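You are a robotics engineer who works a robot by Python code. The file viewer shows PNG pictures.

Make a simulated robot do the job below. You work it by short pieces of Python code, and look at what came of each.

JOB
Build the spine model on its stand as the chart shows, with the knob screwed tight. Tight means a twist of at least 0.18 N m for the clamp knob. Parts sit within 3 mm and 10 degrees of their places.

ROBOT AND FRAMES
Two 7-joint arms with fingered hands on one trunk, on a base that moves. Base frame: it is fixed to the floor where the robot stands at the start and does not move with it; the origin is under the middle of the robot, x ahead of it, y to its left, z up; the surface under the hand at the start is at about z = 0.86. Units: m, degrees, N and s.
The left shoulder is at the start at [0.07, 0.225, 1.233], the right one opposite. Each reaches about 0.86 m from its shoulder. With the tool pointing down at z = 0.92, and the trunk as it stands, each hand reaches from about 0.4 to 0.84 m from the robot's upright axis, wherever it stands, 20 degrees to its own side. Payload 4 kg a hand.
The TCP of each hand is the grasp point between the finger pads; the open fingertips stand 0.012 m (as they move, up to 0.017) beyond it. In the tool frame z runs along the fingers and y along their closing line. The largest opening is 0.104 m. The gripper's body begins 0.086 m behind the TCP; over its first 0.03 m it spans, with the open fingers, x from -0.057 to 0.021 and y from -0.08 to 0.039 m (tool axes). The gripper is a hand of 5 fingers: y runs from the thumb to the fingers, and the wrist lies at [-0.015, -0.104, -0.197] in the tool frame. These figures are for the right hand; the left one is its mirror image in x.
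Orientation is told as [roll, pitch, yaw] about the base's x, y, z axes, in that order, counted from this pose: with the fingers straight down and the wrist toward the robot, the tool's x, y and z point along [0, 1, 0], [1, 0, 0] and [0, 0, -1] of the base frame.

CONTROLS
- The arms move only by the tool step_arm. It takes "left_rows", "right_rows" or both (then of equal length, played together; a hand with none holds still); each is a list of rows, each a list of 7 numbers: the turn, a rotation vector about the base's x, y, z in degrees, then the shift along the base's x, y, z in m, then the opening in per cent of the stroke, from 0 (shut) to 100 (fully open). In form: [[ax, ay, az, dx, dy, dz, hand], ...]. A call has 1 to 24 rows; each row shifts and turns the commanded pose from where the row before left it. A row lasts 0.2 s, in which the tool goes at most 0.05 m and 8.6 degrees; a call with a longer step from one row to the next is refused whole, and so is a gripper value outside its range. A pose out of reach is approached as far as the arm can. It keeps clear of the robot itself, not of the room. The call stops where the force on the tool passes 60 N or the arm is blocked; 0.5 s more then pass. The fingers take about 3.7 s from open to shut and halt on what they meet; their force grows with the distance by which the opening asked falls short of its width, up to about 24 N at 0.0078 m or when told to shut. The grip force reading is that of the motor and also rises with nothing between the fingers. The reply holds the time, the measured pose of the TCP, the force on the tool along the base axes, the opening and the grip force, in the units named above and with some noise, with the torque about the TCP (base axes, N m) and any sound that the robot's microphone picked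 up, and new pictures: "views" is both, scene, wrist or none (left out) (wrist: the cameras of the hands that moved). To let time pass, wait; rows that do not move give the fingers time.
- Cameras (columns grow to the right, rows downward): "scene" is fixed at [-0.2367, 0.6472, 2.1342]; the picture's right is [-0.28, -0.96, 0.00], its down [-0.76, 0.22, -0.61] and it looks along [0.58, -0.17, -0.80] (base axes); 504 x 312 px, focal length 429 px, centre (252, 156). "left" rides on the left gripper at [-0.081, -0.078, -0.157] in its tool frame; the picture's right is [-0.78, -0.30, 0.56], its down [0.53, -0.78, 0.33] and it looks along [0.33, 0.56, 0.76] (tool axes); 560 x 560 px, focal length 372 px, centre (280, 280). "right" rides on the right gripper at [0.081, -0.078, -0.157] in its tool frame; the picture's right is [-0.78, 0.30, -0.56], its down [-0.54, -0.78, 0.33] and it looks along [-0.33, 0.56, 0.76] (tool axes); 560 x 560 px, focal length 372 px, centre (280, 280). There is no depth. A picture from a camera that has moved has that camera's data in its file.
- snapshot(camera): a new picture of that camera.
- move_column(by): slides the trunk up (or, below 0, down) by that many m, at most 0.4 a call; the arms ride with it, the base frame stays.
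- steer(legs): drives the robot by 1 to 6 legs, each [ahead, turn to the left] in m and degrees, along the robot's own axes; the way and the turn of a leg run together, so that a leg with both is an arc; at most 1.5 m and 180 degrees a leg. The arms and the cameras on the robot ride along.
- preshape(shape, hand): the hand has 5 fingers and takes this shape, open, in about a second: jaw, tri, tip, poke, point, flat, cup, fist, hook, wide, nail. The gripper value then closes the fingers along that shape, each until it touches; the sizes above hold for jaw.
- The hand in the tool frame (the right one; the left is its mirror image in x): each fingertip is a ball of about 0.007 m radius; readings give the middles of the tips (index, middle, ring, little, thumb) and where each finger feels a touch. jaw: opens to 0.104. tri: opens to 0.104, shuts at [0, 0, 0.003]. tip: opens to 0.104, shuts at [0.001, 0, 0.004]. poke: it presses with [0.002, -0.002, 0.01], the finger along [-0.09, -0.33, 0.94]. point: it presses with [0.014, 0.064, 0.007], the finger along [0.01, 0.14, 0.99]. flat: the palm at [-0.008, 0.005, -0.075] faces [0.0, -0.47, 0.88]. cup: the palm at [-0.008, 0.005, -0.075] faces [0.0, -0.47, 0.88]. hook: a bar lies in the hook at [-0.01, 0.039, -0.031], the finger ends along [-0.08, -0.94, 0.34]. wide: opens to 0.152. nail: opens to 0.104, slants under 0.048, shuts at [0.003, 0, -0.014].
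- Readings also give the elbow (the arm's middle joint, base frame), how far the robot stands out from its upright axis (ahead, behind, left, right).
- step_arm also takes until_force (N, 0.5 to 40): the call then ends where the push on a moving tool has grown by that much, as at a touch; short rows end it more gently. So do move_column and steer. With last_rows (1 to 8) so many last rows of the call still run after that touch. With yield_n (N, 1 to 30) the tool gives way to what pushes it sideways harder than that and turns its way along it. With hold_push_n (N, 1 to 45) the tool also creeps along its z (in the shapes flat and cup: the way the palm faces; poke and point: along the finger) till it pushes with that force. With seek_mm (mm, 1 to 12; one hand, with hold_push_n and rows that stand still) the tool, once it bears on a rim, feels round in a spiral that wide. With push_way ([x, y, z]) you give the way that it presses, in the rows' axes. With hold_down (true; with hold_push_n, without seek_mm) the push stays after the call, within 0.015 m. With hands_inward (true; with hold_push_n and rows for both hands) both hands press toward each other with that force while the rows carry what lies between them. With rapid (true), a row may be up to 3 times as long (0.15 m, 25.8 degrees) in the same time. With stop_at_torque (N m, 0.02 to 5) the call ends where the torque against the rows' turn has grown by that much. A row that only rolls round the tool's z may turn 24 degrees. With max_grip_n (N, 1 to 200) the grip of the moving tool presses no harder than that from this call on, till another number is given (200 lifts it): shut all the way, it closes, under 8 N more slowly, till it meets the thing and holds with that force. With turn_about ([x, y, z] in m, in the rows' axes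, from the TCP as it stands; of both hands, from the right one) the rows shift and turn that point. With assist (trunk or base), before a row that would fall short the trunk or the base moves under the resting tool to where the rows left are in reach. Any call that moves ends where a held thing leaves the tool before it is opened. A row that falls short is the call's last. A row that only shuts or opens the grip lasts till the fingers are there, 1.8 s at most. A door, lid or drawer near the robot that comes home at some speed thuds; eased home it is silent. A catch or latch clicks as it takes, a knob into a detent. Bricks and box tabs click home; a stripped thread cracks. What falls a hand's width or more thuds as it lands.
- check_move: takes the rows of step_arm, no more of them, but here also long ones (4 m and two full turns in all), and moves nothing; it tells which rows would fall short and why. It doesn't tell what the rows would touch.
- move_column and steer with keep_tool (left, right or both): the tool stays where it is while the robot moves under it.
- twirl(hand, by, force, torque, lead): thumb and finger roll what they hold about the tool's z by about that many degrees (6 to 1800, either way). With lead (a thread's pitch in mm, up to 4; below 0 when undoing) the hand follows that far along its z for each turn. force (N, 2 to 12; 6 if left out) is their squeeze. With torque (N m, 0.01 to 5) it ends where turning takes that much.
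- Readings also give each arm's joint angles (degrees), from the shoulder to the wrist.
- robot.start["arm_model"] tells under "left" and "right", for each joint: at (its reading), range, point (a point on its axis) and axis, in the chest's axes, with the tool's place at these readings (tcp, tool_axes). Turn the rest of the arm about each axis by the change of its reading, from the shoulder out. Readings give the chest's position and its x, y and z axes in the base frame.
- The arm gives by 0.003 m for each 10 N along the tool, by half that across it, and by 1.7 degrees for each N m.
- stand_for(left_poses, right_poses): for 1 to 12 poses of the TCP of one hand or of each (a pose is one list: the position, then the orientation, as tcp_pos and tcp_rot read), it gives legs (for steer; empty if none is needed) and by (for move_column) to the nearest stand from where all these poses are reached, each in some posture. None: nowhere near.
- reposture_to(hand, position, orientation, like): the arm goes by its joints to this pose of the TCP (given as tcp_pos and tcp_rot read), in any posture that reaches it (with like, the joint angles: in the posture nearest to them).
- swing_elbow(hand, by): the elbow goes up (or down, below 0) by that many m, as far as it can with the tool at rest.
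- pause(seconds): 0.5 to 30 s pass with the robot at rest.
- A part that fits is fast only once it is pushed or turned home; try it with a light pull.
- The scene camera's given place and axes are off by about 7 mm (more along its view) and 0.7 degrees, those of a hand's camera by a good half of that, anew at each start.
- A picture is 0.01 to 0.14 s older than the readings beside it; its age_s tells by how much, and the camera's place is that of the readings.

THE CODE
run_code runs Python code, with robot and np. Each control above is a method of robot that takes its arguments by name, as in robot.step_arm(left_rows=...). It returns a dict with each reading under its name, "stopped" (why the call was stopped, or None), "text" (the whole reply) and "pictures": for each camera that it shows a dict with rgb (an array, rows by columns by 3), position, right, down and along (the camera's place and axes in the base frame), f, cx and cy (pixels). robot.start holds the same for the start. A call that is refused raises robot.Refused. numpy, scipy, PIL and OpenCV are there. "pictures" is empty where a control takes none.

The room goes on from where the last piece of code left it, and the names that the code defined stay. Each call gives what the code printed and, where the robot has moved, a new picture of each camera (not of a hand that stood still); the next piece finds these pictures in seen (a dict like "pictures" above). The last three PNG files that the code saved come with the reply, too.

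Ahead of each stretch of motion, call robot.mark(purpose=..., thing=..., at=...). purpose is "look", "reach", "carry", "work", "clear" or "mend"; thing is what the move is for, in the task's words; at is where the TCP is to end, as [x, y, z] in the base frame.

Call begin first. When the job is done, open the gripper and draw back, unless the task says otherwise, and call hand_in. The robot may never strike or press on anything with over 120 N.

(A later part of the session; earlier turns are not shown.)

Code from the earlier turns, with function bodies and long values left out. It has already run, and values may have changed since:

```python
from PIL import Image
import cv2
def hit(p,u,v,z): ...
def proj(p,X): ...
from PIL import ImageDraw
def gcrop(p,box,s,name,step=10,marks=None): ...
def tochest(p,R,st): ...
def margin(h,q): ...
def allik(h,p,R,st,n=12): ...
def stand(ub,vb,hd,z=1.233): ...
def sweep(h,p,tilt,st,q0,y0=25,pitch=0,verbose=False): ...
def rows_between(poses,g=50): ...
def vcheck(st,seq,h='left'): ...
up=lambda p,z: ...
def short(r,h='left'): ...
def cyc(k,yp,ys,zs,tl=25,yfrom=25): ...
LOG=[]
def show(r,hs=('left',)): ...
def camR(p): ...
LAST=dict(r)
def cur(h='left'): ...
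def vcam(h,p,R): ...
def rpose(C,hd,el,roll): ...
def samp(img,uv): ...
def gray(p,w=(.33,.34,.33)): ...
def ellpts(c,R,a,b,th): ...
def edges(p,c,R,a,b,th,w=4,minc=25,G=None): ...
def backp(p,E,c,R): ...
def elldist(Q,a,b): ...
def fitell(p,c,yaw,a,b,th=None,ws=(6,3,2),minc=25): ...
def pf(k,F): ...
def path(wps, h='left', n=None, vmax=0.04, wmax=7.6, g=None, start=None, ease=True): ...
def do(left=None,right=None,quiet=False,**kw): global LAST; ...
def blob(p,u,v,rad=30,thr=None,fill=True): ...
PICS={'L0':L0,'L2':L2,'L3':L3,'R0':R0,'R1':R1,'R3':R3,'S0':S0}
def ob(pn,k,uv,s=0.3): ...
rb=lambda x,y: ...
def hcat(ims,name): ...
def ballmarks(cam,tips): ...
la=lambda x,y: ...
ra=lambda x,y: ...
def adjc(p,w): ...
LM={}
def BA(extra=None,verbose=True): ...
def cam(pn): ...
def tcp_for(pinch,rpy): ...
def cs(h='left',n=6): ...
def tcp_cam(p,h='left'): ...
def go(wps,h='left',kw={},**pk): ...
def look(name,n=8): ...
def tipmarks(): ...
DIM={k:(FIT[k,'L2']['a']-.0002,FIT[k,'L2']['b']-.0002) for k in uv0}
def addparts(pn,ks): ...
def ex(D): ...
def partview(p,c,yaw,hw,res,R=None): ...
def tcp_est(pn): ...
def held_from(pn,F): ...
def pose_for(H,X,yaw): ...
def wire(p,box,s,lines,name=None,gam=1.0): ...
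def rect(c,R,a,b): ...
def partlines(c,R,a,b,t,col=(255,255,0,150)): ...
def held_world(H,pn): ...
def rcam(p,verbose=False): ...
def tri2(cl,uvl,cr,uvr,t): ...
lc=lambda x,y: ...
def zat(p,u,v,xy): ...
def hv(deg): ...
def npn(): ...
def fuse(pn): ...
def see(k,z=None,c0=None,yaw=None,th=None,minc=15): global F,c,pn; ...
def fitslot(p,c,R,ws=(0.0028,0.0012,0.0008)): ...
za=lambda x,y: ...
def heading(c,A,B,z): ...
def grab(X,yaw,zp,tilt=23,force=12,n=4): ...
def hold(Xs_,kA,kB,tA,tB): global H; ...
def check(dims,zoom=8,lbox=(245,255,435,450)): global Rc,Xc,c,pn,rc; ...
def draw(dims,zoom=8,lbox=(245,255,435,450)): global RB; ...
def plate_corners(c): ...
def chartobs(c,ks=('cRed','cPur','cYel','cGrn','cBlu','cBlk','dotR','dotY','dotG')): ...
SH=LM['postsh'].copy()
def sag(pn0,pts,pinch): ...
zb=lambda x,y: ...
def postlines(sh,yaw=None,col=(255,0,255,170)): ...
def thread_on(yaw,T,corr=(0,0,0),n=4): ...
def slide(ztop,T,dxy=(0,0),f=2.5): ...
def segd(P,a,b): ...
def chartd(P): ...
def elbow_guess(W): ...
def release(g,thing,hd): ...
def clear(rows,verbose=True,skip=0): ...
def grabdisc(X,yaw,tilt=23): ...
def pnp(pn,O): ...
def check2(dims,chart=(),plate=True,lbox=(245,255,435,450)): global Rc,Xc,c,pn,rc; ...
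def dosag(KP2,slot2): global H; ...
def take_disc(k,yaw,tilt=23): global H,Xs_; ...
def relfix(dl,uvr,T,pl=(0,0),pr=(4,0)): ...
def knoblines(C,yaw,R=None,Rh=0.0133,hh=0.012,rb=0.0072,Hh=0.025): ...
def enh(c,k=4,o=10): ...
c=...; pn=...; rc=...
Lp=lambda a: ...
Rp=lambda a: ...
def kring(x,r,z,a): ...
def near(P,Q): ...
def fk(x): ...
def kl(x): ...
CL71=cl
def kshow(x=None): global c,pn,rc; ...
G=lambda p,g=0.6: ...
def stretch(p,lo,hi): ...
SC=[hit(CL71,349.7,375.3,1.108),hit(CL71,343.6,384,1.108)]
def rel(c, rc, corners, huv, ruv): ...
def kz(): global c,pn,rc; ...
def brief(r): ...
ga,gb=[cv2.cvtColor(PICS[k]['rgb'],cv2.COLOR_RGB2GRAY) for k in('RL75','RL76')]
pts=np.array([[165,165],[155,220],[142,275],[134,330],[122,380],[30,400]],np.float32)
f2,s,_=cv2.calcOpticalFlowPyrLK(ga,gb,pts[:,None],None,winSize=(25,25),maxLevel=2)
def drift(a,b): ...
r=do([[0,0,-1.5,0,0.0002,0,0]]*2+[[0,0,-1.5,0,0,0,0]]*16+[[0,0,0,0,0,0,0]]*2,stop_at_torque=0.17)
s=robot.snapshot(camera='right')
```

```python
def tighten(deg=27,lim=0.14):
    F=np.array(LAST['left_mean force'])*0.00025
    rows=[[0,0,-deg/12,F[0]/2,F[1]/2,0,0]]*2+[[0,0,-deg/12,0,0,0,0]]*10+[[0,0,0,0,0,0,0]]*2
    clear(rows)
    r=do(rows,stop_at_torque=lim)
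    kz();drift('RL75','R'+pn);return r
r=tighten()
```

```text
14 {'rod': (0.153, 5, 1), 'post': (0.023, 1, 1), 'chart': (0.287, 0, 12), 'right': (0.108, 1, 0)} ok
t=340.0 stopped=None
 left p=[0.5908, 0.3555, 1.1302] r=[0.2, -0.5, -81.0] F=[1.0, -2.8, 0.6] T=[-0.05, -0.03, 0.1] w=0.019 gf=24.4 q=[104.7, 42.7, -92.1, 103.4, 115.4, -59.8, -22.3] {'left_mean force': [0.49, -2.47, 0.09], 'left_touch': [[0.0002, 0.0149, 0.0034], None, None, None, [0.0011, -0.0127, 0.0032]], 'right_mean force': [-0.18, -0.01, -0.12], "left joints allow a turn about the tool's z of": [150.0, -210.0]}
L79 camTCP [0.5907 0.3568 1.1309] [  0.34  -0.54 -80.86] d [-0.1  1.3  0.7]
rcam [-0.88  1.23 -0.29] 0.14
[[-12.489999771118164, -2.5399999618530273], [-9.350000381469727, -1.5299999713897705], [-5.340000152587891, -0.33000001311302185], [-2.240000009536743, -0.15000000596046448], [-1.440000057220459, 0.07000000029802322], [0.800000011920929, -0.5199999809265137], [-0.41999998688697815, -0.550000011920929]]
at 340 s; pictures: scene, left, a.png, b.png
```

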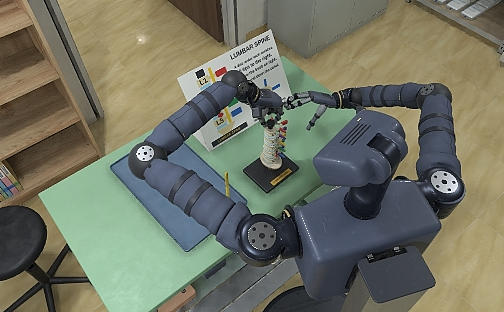

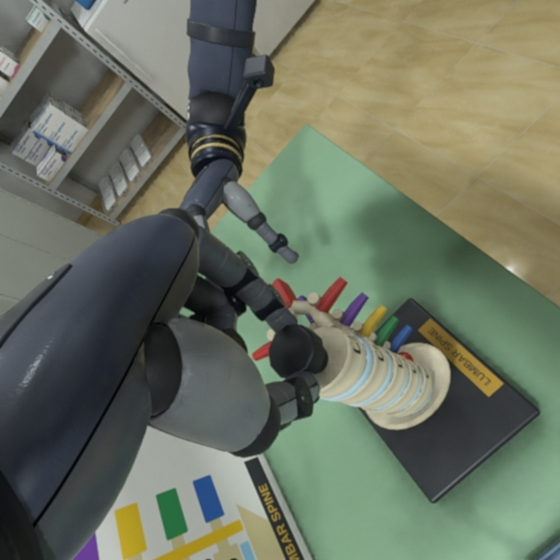

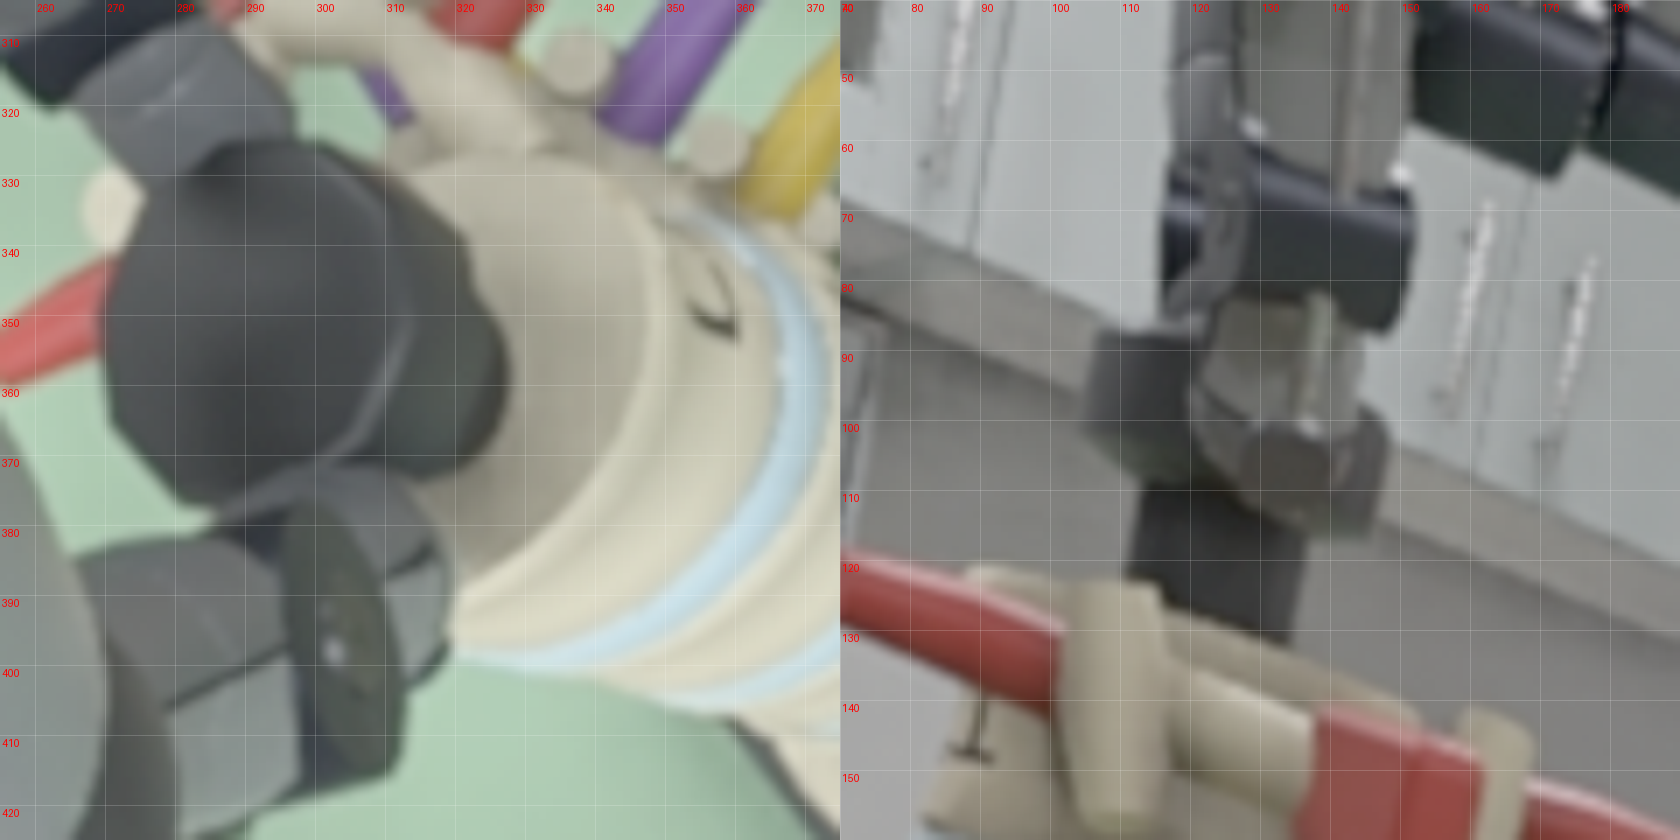

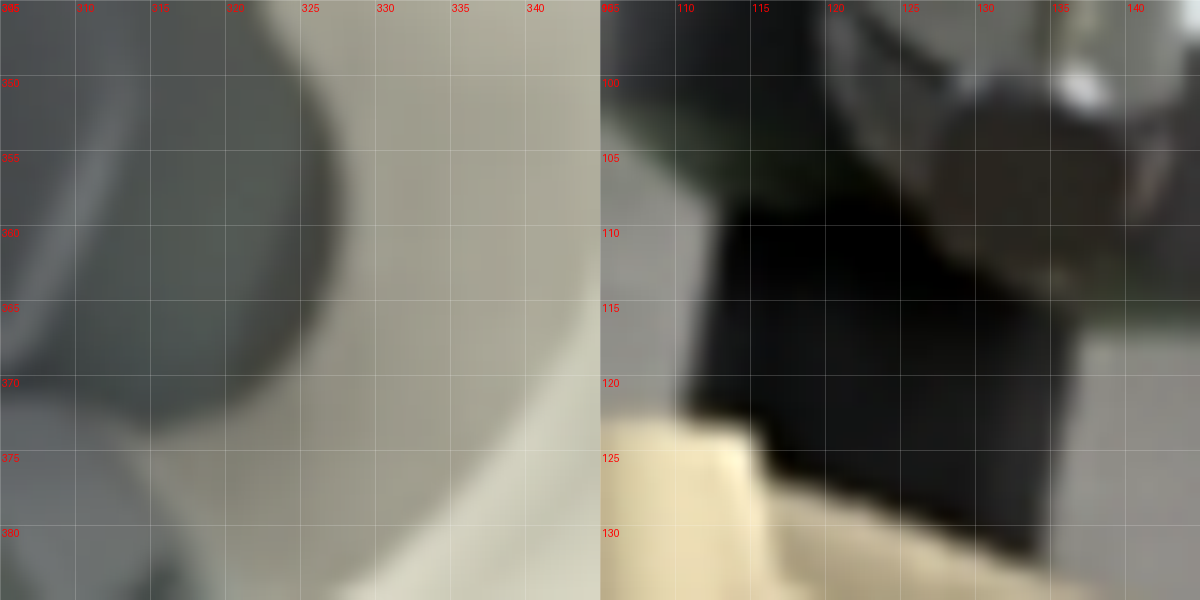

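```python
r=tighten(38,0.14)
```

```text
14 {'rod': (0.155, 0, 1), 'post': (0.023, 10, 1), 'chart': (0.276, 11, 1), 'right': (0.116, 0, 0)} ok
t=343.5 stopped=stopped in row 13 (left hand): the torque grew by the amount asked; the commanded pose is now the measured one
 left p=[0.5918, 0.3546, 1.1311] r=[0.3, -0.6, -117.9] F=[2.9, -0.4, 1.5] T=[-0.03, 0.0, 0.2] w=0.0196 gf=23.9 q=[98.7, 33.1, -86.0, 86.0, 130.0, -81.5, -63.4] {'left_touch': [[-0.0005, 0.0137, 0.004], None, None, None, [-0.0012, -0.0127, 0.0033]], "left joints allow a turn about the tool's z of": [110.0, -250.0], 'stopped in row 13 (left hand)': 'the torque grew by the amount asked; the commanded pose is now the measured one'}
L80 camTCP [0.5913 0.3558 1.1315] [   0.35   -0.64 -117.83] d [-0.5  1.2  0.4]
rcam [-0.45  0.54 -0.03] 0.17
[[-12.779999732971191, -2.6600000858306885], [-9.109999656677246, -1.559999942779541], [-5.099999904632568, -0.17000000178813934], [-2.450000047683716, 0.41999998688697815], [-1.7400000095367432, 0.5899999737739563], [0.5799999833106995, -0.4000000059604645], [-0.17000000178813934, -0.1599999964237213]]
at 344 s; pictures: scene, left, a.png, b.png
```

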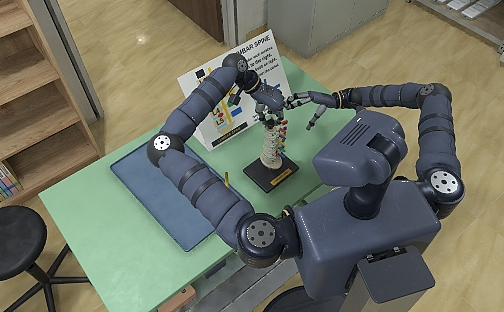

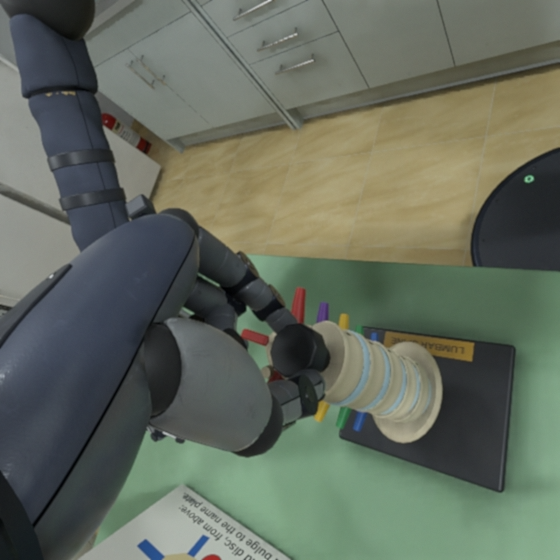

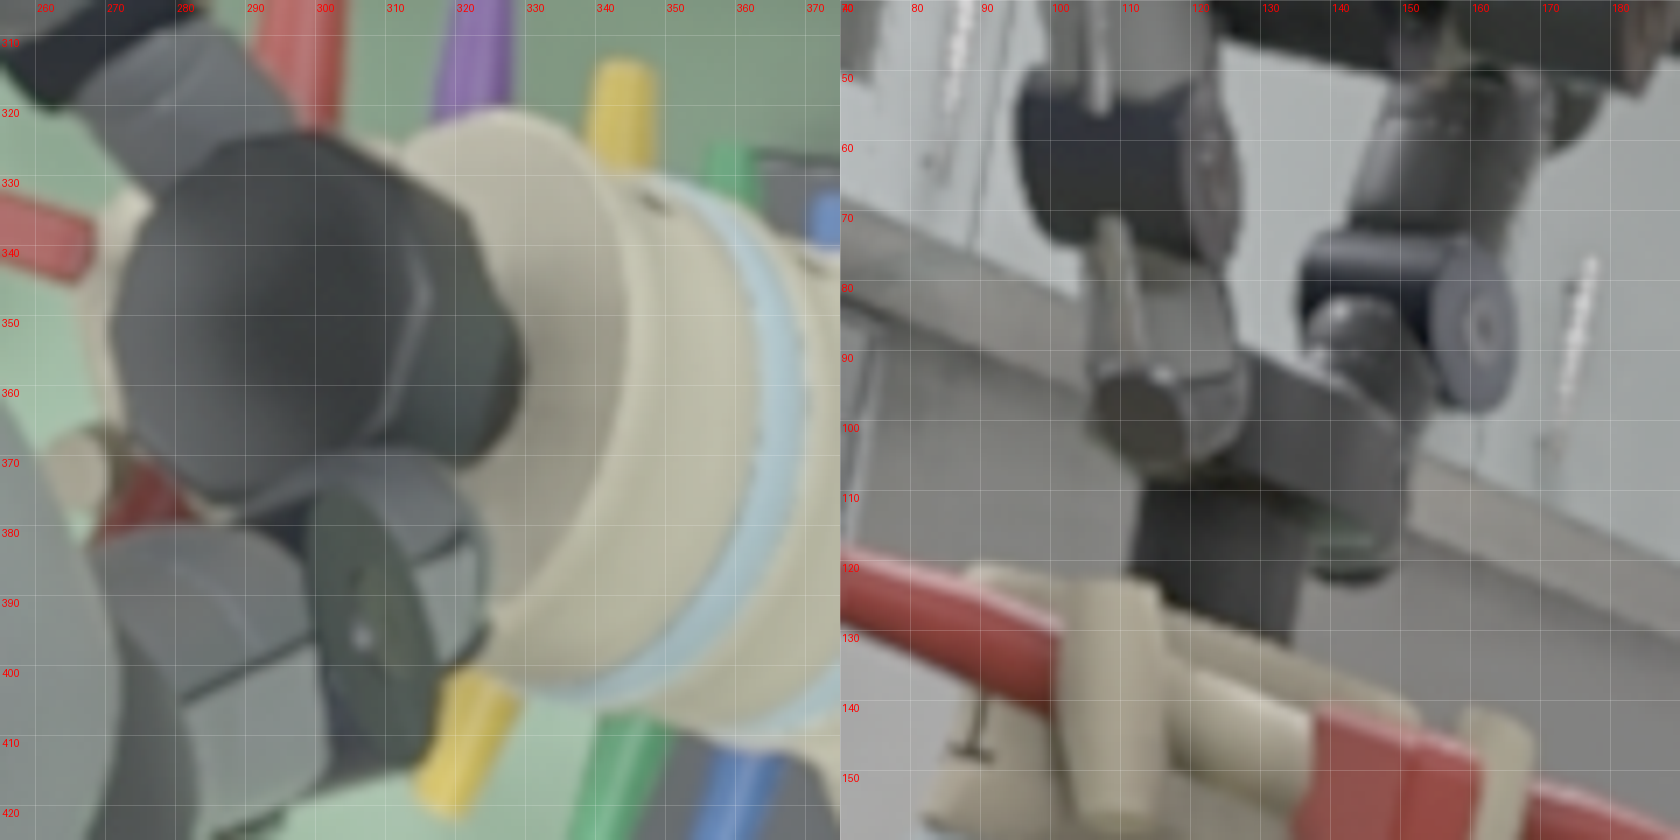

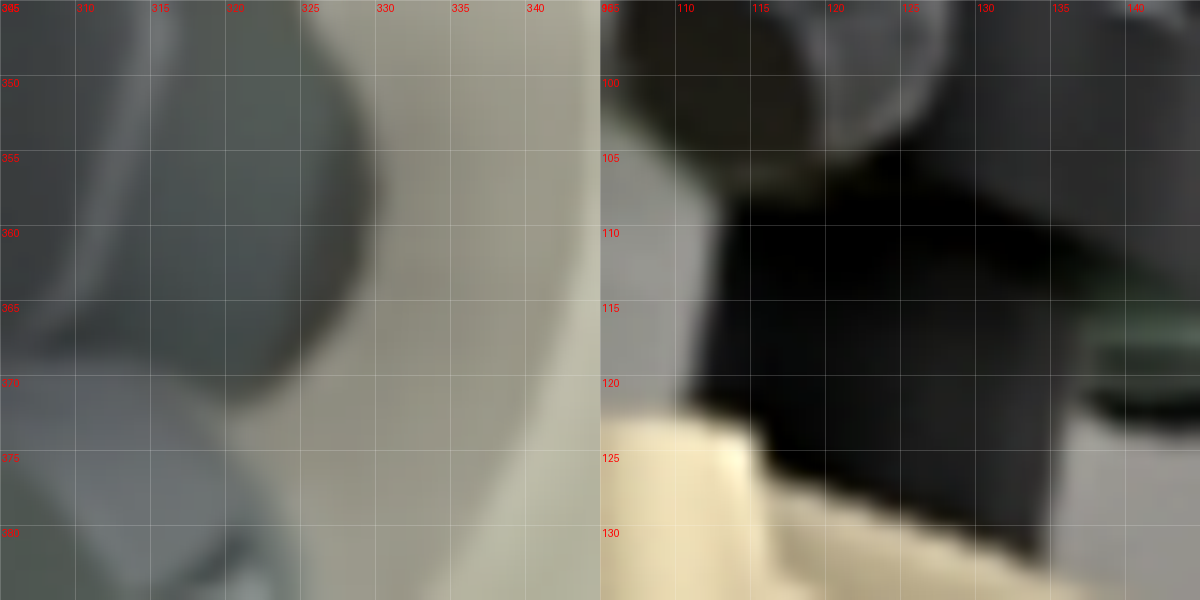

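```python
def tq(n=4):
    T=[]
    for i in range(n):
        r=robot.pause(seconds=0.5);LAST.update(r);T.append(r['left_torque'])
    print(np.array(T)[:,2],np.mean(T,0),LAST.get('left_mean force'))
tq(3)
free=[r['left_torque'][2] for r in LOG[:-10] if 'left_torque' in r];print('noise',np.mean(free),np.std(free))
```

```text
[0.15 0.17 0.18] [-0.0267  0.0133  0.1667] [1.11, 0.04, 0.52]
noise 0.0 0.022971957761007092
at 345 s; pictures: scene
```

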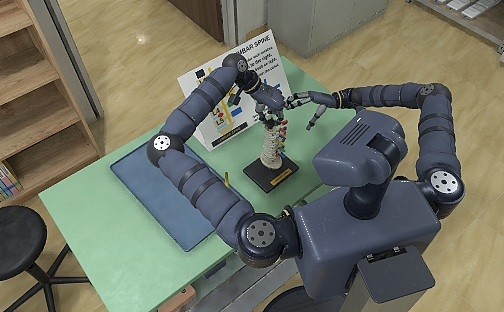

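```python
rows=[[0,0,-1.5,0.0001,0,0,0]]*2+[[0,0,-1.5,0,0,0,0]]*14+[[0,0,0,0,0,0,0]]*2
clear(rows)
r=do(rows,stop_at_torque=0.12)
kz();drift('RL75','R'+pn);print(LAST['left_fingertips']);tq(2)
```

```text
18 {'rod': (0.172, 0, 1), 'post': (0.023, 0, 1), 'chart': (0.27, 15, 1), 'right': (0.134, 0, 12)} ok
t=349.9 stopped=None
 left p=[0.5913, 0.3542, 1.1312] r=[0.6, -0.7, -141.8] F=[-1.2, -2.9, 0.1] T=[0.02, 0.01, 0.21] w=0.02 gf=24.2 q=[97.3, 25.0, -84.4, 75.4, 132.4, -97.6, -84.2] {'left_mean force': [-0.62, -2.16, 0.04], 'left_touch': [[0.0002, 0.0148, 0.0039], None, None, None, [-0.0007, -0.0138, 0.003]], 'right_mean force': [-0.24, 0.26, -0.34], "left joints allow a turn about the tool's z of": [80.0, -270.0]}
L81 camTCP [0.592  0.3552 1.131 ] [   0.33   -0.79 -141.87] d [ 0.7  1.  -0.2]
rcam [-0.24  0.89 -0.15] 0.21
[[-12.079999923706055, -2.2200000286102295], [-8.510000228881836, -1.25], [-4.929999828338623, 0.029999999329447746], [-2.2699999809265137, 0.38999998569488525], [-1.659999966621399, 0.5600000023841858], [0.36000001430511475, -1.1699999570846558], [-0.09000000357627869, -0.4399999976158142]]
[[0.0006, 0.0179, 0.0034], [0.0094, -0.002, -0.0586], [0.0253, -0.0047, -0.0663], [0.0368, -0.0059, -0.0698], [0.0003, -0.017, 0.0043]]
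[0.19 0.19] [-0.01  0.02  0.19] [-0.88, -2.47, 0.08]
at 351 s; pictures: scene, left, a.png, b.png
```

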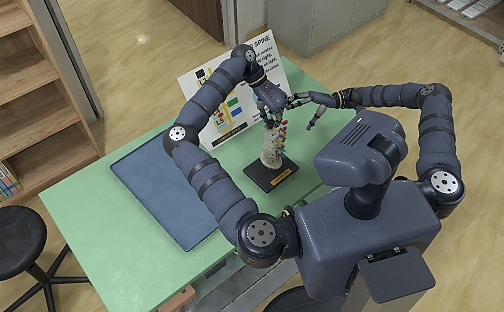

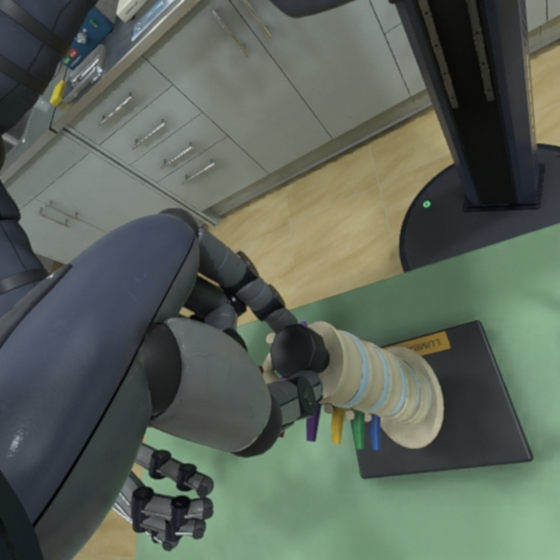

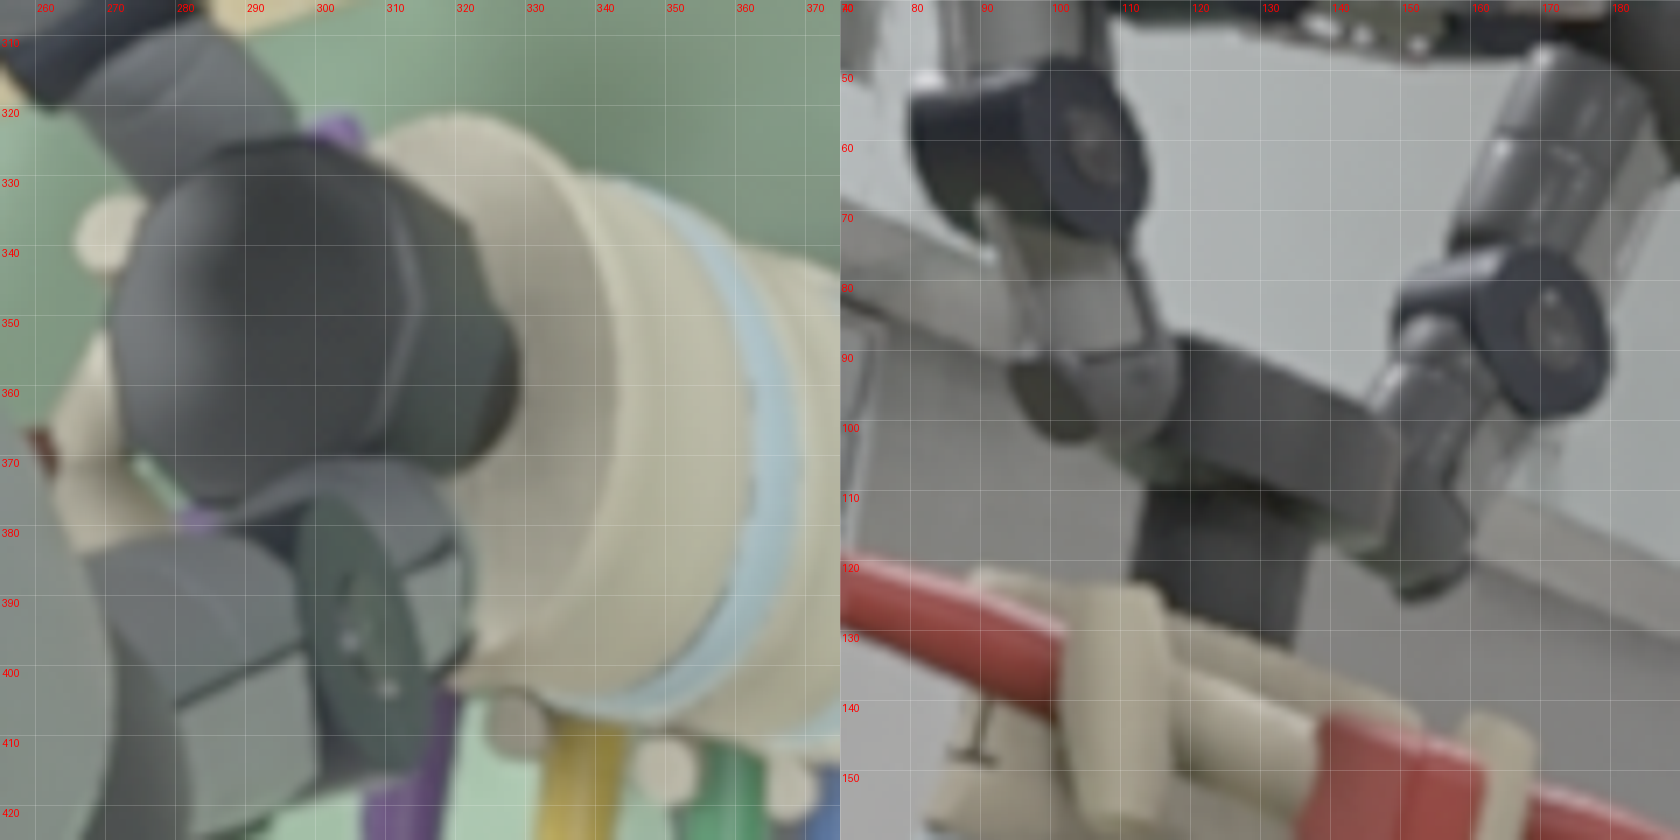

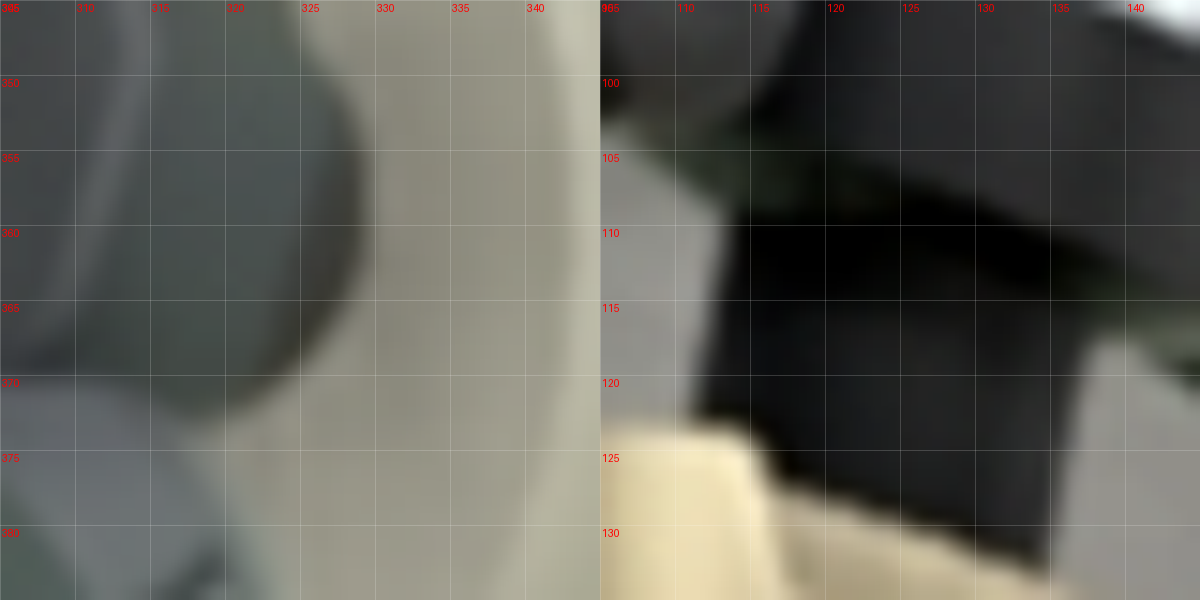

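```python
p0,_=cur();e0=np.array(LAST['left_tcp_rot'])
tg=np.array([0.5906,0.3560,1.1305])
rows=[[0,0,0,0,0,0,40]]+path([(tg,[0.2,-0.2,10])],g=40,n=21);print(np.linalg.norm(np.array(rows)[:,:3],axis=1).max());clear(rows)
robot.mark(purpose='work',thing='clamp knob',at=list(map(float,tg)))
do(rows)
kz();drift('RL75','R'+pn)
```

```text
7.824678454419579
22 {'rod': (0.153, 11, 1), 'post': (0.023, 7, 1), 'chart': (0.271, 1, 1), 'right': (0.107, 14, 0)} ok
t=356.6 stopped=None
 left p=[0.5933, 0.3573, 1.13] r=[0.1, -0.1, 9.8] F=[0.2, 0.5, -0.1] T=[0.0, -0.02, -0.01] w=0.042 gf=0.1 q=[125.3, 27.2, -109.5, 117.4, 79.4, -79.0, 100.5] {"left joints allow a turn about the tool's z of": [240.0, -120.0]}
L82 camTCP [0.5946 0.3573 1.1312] [-0.13 -0.28  9.71] d [ 1.3 -0.   1.2]
rcam [-0.5   0.69 -0.26] 0.11
[[-12.619999885559082, -2.700000047683716], [-8.859999656677246, -1.1799999475479126], [-5.610000133514404, 0.05999999865889549], [-2.7699999809265137, 0.8700000047683716], [-2.190000057220459, 0.8100000023841858], [0.09000000357627869, 0.5199999809265137], [-0.36000001430511475, -0.15000000596046448]]
at 357 s; pictures: scene, left, a.png, b.png
```

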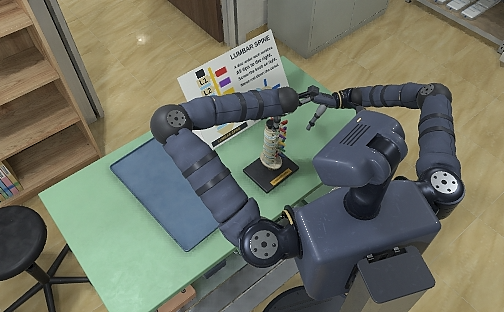

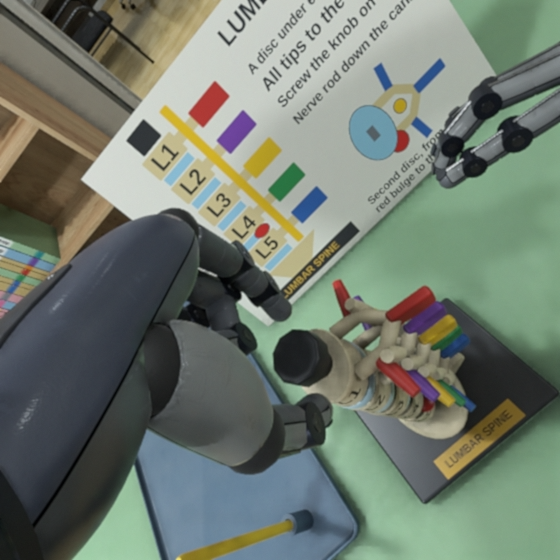

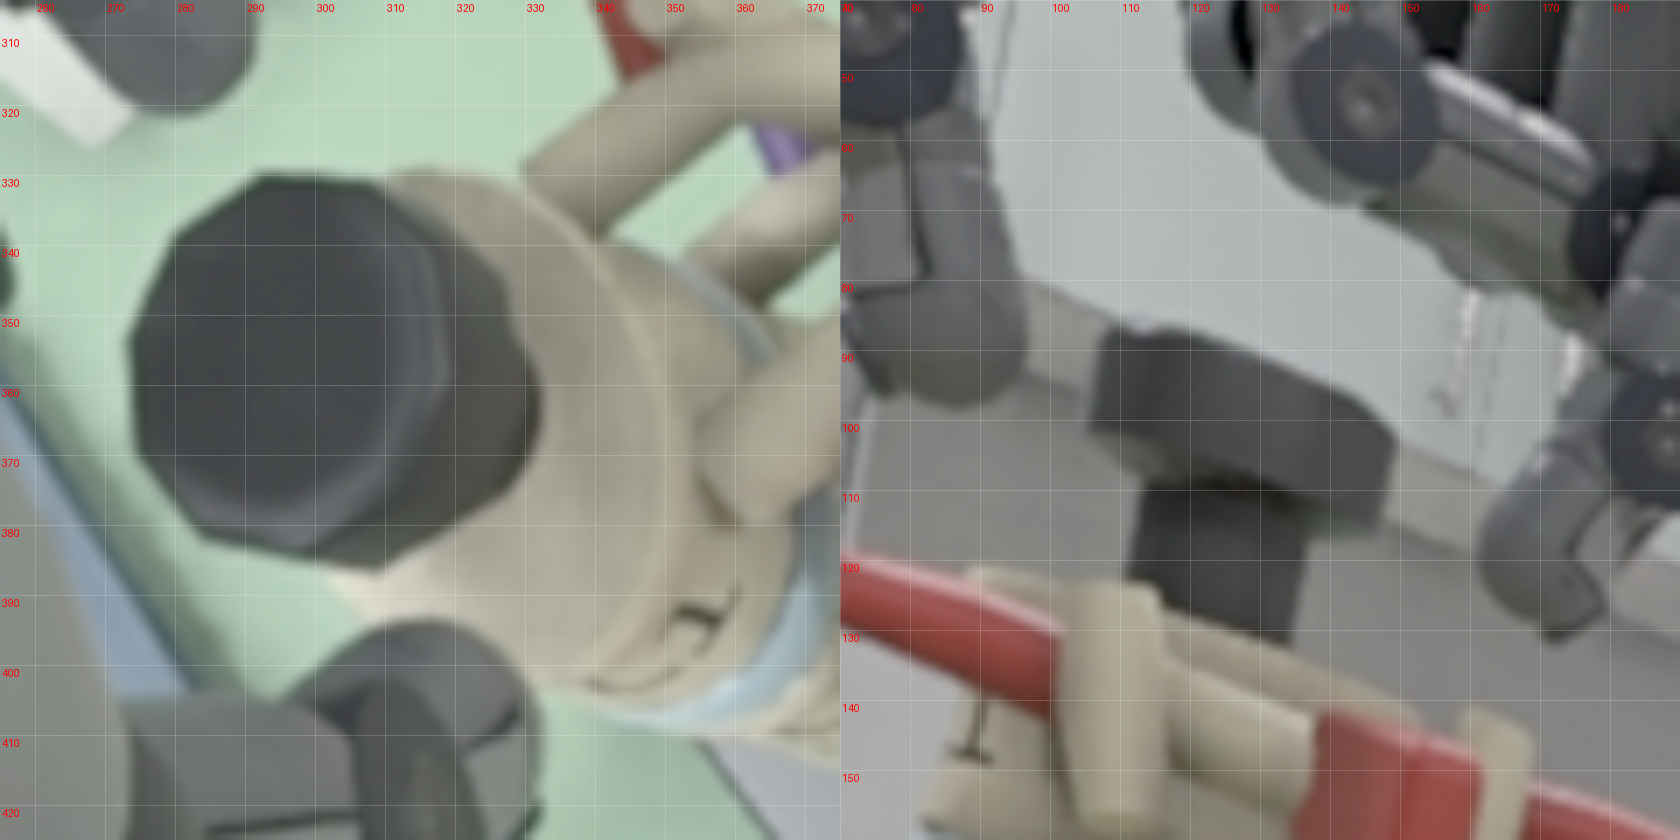

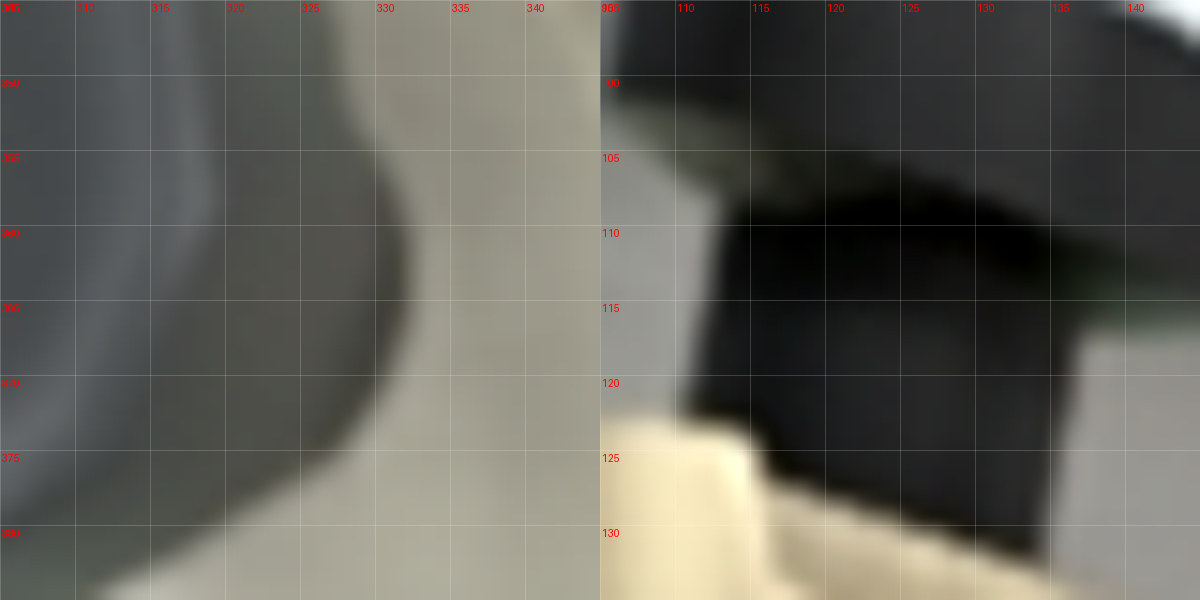

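```python
d=hit(c,296.3,357.3,1.132)-hit(c,294,351,1.132);print(d*1000)
r=do([[0,0,0,d[0]/2,d[1]/2,0.0002,36],[0,0,0,d[0]/2,d[1]/2,0.0002,31],[0,0,0,0,0,0,0],[0,0,0,0,0,0,0]],max_grip_n=200)
def tighten2(deg,lim,n=16):
    F=np.clip(np.array(LAST['left_mean force']),-3,3)*0.00025
    rows=[[0,0,-deg/n,F[0]/2,F[1]/2,0,0]]*2+[[0,0,-deg/n,0,0,0,0]]*(n-2)+[[0,0,0,0,0,0,0]]*2
    r=do(rows,stop_at_torque=lim)
    kz();drift('RL75','R'+pn);return r
r=tighten2(34,0.36)
```

```text
[-3.4287 -0.6197  0.    ]
t=358.9 stopped=None
 left p=[0.5897, 0.356, 1.1313] r=[0.1, -0.3, 9.7] F=[-1.0, 0.7, -0.3] T=[-0.03, -0.03, -0.02] w=0.0223 gf=24.2 q=[125.4, 27.2, -109.3, 118.1, 79.5, -79.3, 101.0] {'left_mean force': [-0.24, 0.78, 0.34], 'left_touch': [[-0.0018, 0.015, 0.0046], None, None, None, [-0.0019, -0.0115, 0.003]], 'right_mean force': [0.22, -0.33, 0.06], "left joints allow a turn about the tool's z of": [240.0, -120.0]}
t=365.2 stopped=None
 left p=[0.5897, 0.3585, 1.131] r=[0.4, -0.2, -23.6] F=[-0.6, 3.4, -0.6] T=[-0.04, 0.01, 0.33] w=0.0212 gf=23.9 q=[121.4, 38.4, -106.9, 119.8, 79.4, -61.8, 64.0] {'left_mean force': [-0.36, 3.07, -0.19], 'left_touch': [[0.0003, 0.0152, 0.0044], None, None, None, [-0.0018, -0.0115, 0.0032]], 'right_mean force': [-0.01, -0.03, 0.16], "left joints allow a turn about the tool's z of": [200.0, -150.0]}
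L83 camTCP [0.5897 0.3574 1.1322] [  0.28  -0.3  -23.65] d [-0.  -1.1  1.2]
rcam [-0.41  0.36 -0.08] 0.18
[[-11.75, -2.619999885559082], [-8.220000267028809, -1.3700000047683716], [-4.949999809265137, -0.1899999976158142], [-2.369999885559082, 0.5299999713897705], [-2.0999999046325684, 0.8299999833106995], [0.8199999928474426, 0.9700000286102295], [-0.27000001072883606, 0.4000000059604645]]
at 365 s; pictures: scene, left, a.png, b.png
```

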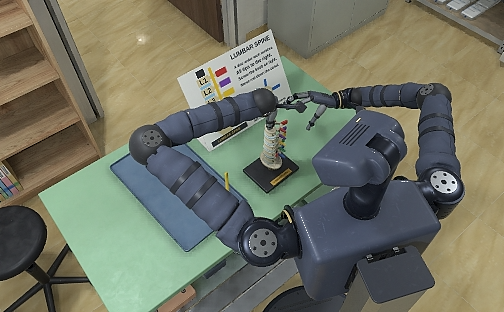

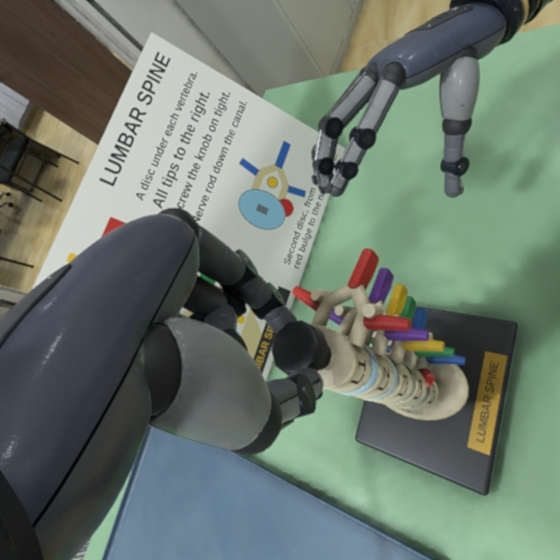

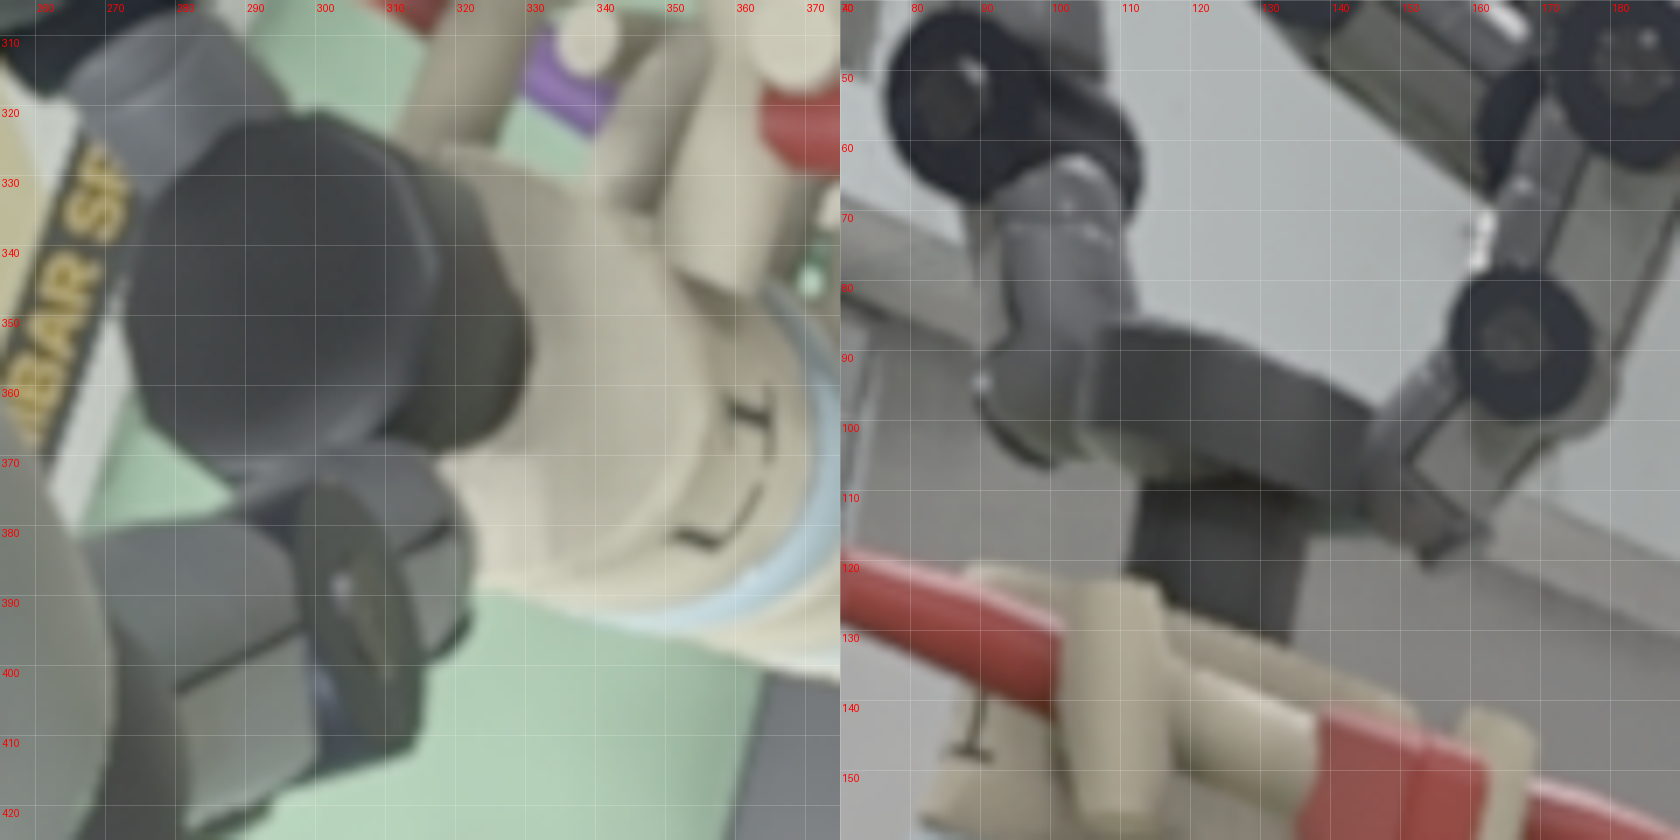

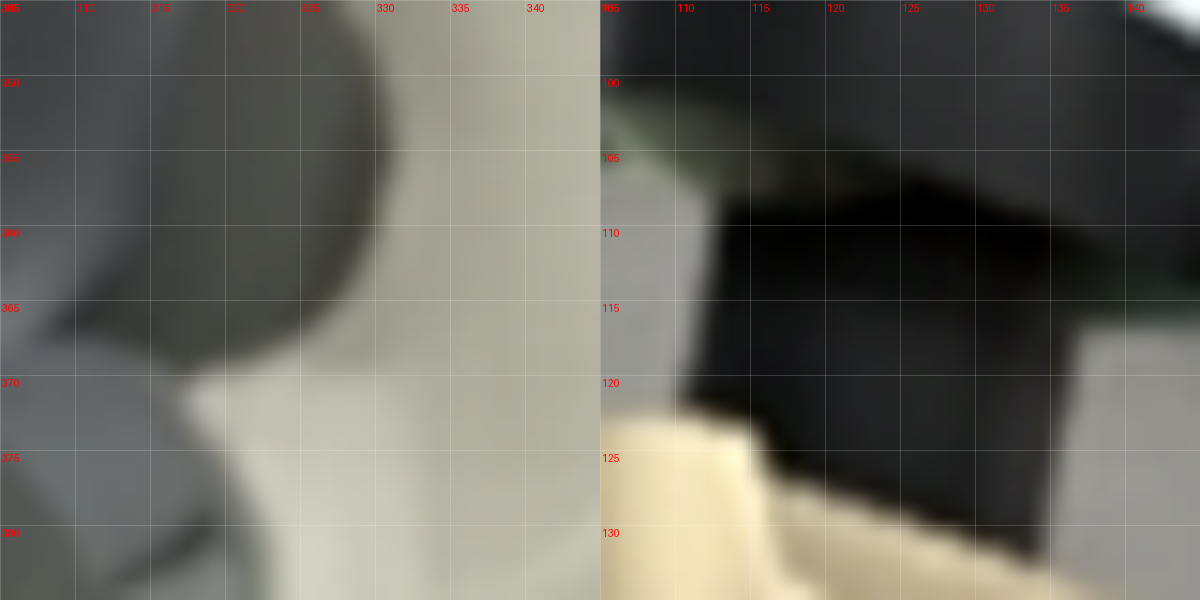

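```python
tq(1)
print(DIM,LM['nerve'])
def tied(k,uv,z=1.1325):
    q=dict(cam(k));q['position']=q['position']+(up(SH,z)-hit(q,*uv,z));print(k,(q['position']-cam(k)['position'])*1000);return q
CQ={'L82':tied('L82',(296.3,357.3)),'L77':tied('L77',(294,350.7)),'L78':tied('L78',(292.5,351.3))}
def ortho(c,C,z,half=0.035,s=10000,circ=()):
    n=int(2*half*s);g=(np.arange(n)+.5)/s-half;U,V=np.meshgrid(g,g)
    X=np.stack([C[0]+U,C[1]-V,0*U+z],-1);uv=(proj(c,X)-.5).astype(np.float32)
    im=Image.fromarray(cv2.remap(G(c,.8).astype(np.uint8),uv[...,0],uv[...,1],cv2.INTER_CUBIC));d=ImageDraw.Draw(im,'RGBA')
    for P,r,col in circ:
        x=(P[0]-C[0]+half)*s;y=(C[1]-P[1]+half)*s;d.ellipse([x-r*s,y-r*s,x+r*s,y+r*s],outline=col)
    return im
CAN=SH+0.028*hv(-72)
hcat([ortho(CQ[k],SH+0.025*hv(-70),1.0985,0.03,circ=[(CAN,0.005,'yellow'),(SH,0.002,'cyan')]) for k in CQ],'a.png')
```

```text
[0.28] [ 0.01 -0.02  0.28] [-0.01, 2.71, 0.14]
{'dA': (np.float64(0.022053297247837993), np.float64(0.01640865807873433)), 'dB': (0.0219, 0.0164), 'dC': (0.0219, 0.0164), 'dR': (0.0219, 0.0164), 'dD': (0.0219, 0.0164), 'L5': (0.026, 0.0182), 'L4': (0.0248, 0.0177), 'L3': (0.0235, 0.0172), 'L2': (0.0224, 0.0166), 'L1': (0.0214, 0.016)} [0.5021 0.5242 1.055 ]
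L82 [ 0.4393 -0.1242  0.    ]
L77 [0.9636 0.3212 0.    ]
L78 [0.6988 0.213  0.    ]
at 366 s; pictures: scene, a.png
```

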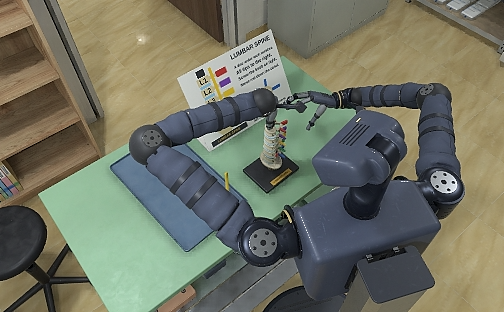

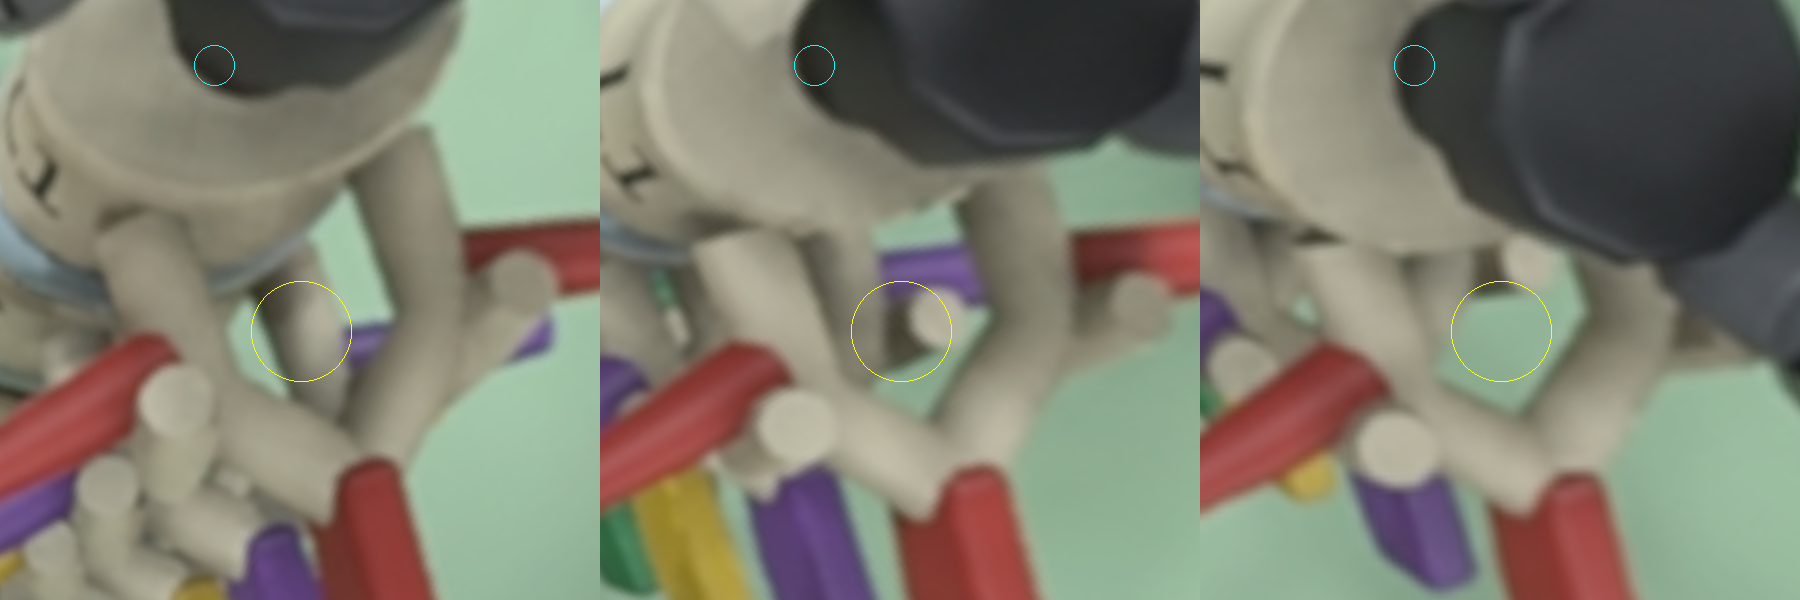

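```python
CB=SH+0.028*hv(-65)
for k in ['L0','L1','L2','L3','L4','L5','L8','L9','L10','L11','L12','L13','L14','L15','L16','L17','L18','L19','L20']:
    if k in PICS:
        c_=cam(k);print(k,c_['position'].round(3),proj(c_,up(CB,0.9388)).round(0))
RT=np.array([0.5024,0.5243,1.055]);RBo=np.array([0.503,0.528,0.895])
for k in PICS:
    try:c_=cam(k)
    except Exception: continue
    a,b_=proj(c_,RT),proj(c_,RBo)
    if k[0]=='L' and min(a.min(),b_.min())>12 and max(a.max(),b_.max())<548 and (RT-c_['position'])@c_['along']>0: print('rod',k,c_['position'].round(3),a.round(0),b_.round(0))
hcat([ortho(cam(k),SH+0.01*hv(-65),0.9388,0.06,5000,circ=[(CB,0.005,'yellow'),(SH,0.002,'cyan')]) for k in('L8','L10','L12')],'a.png')
gcrop(PICS['L82'],(90,30,470,330),4,'b.png',0)
```

```text
L0 [0.224 0.322 1.332] [353. 162.]
L2 [0.329 0.613 1.331] [648.  33.]
L3 [0.397 0.694 1.121] [131.  81.]
L4 [0.403 0.701 1.061] [98.  7.]
L5 [0.459 0.589 1.069] [1018.   51.]
L8 [0.573 0.446 1.319] [346. 372.]
L9 [0.55  0.416 1.31 ] [319. 398.]
L10 [0.551 0.414 1.282] [317. 392.]
L11 [0.553 0.415 1.124] [286. 317.]
rod L0 [0.224 0.322 1.332] [206. 264.] [280. 303.]
rod L2 [0.329 0.613 1.331] [507. 157.] [517. 245.]
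rod L3 [0.397 0.694 1.121] [89. 41.] [209. 259.]
rod L23 [0.538 0.346 1.319] [ 94. 538.] [190. 526.]
rod L33 [0.539 0.346 1.32 ] [ 94. 530.] [188. 521.]
rod L34 [0.53  0.322 1.294] [ 34. 508.] [152. 507.]
rod L43 [0.54  0.348 1.319] [100. 532.] [194. 522.]
rod L54 [0.542 0.343 1.32 ] [ 92. 531.] [188. 522.]
Traceback (most recent call last):
  File "code111", line 11, in <module>
    hcat([ortho(cam(k),SH+0.01*hv(-65),0.9388,0.06,5000,circ=[(CB,0.005,'yellow'),(SH,0.002,'cyan')]) for k in('L8','L10','L12')],'a.png')
                ~~~^^^
  File "code19", line 45, in cam
    def cam(pn): return adjc(PICS[pn],HE[pn[0]]+DP.get(pn,0))
                             ~~~~^^^^
KeyError: 'L12'
at 366 s; pictures: none, as the robot has not moved
```

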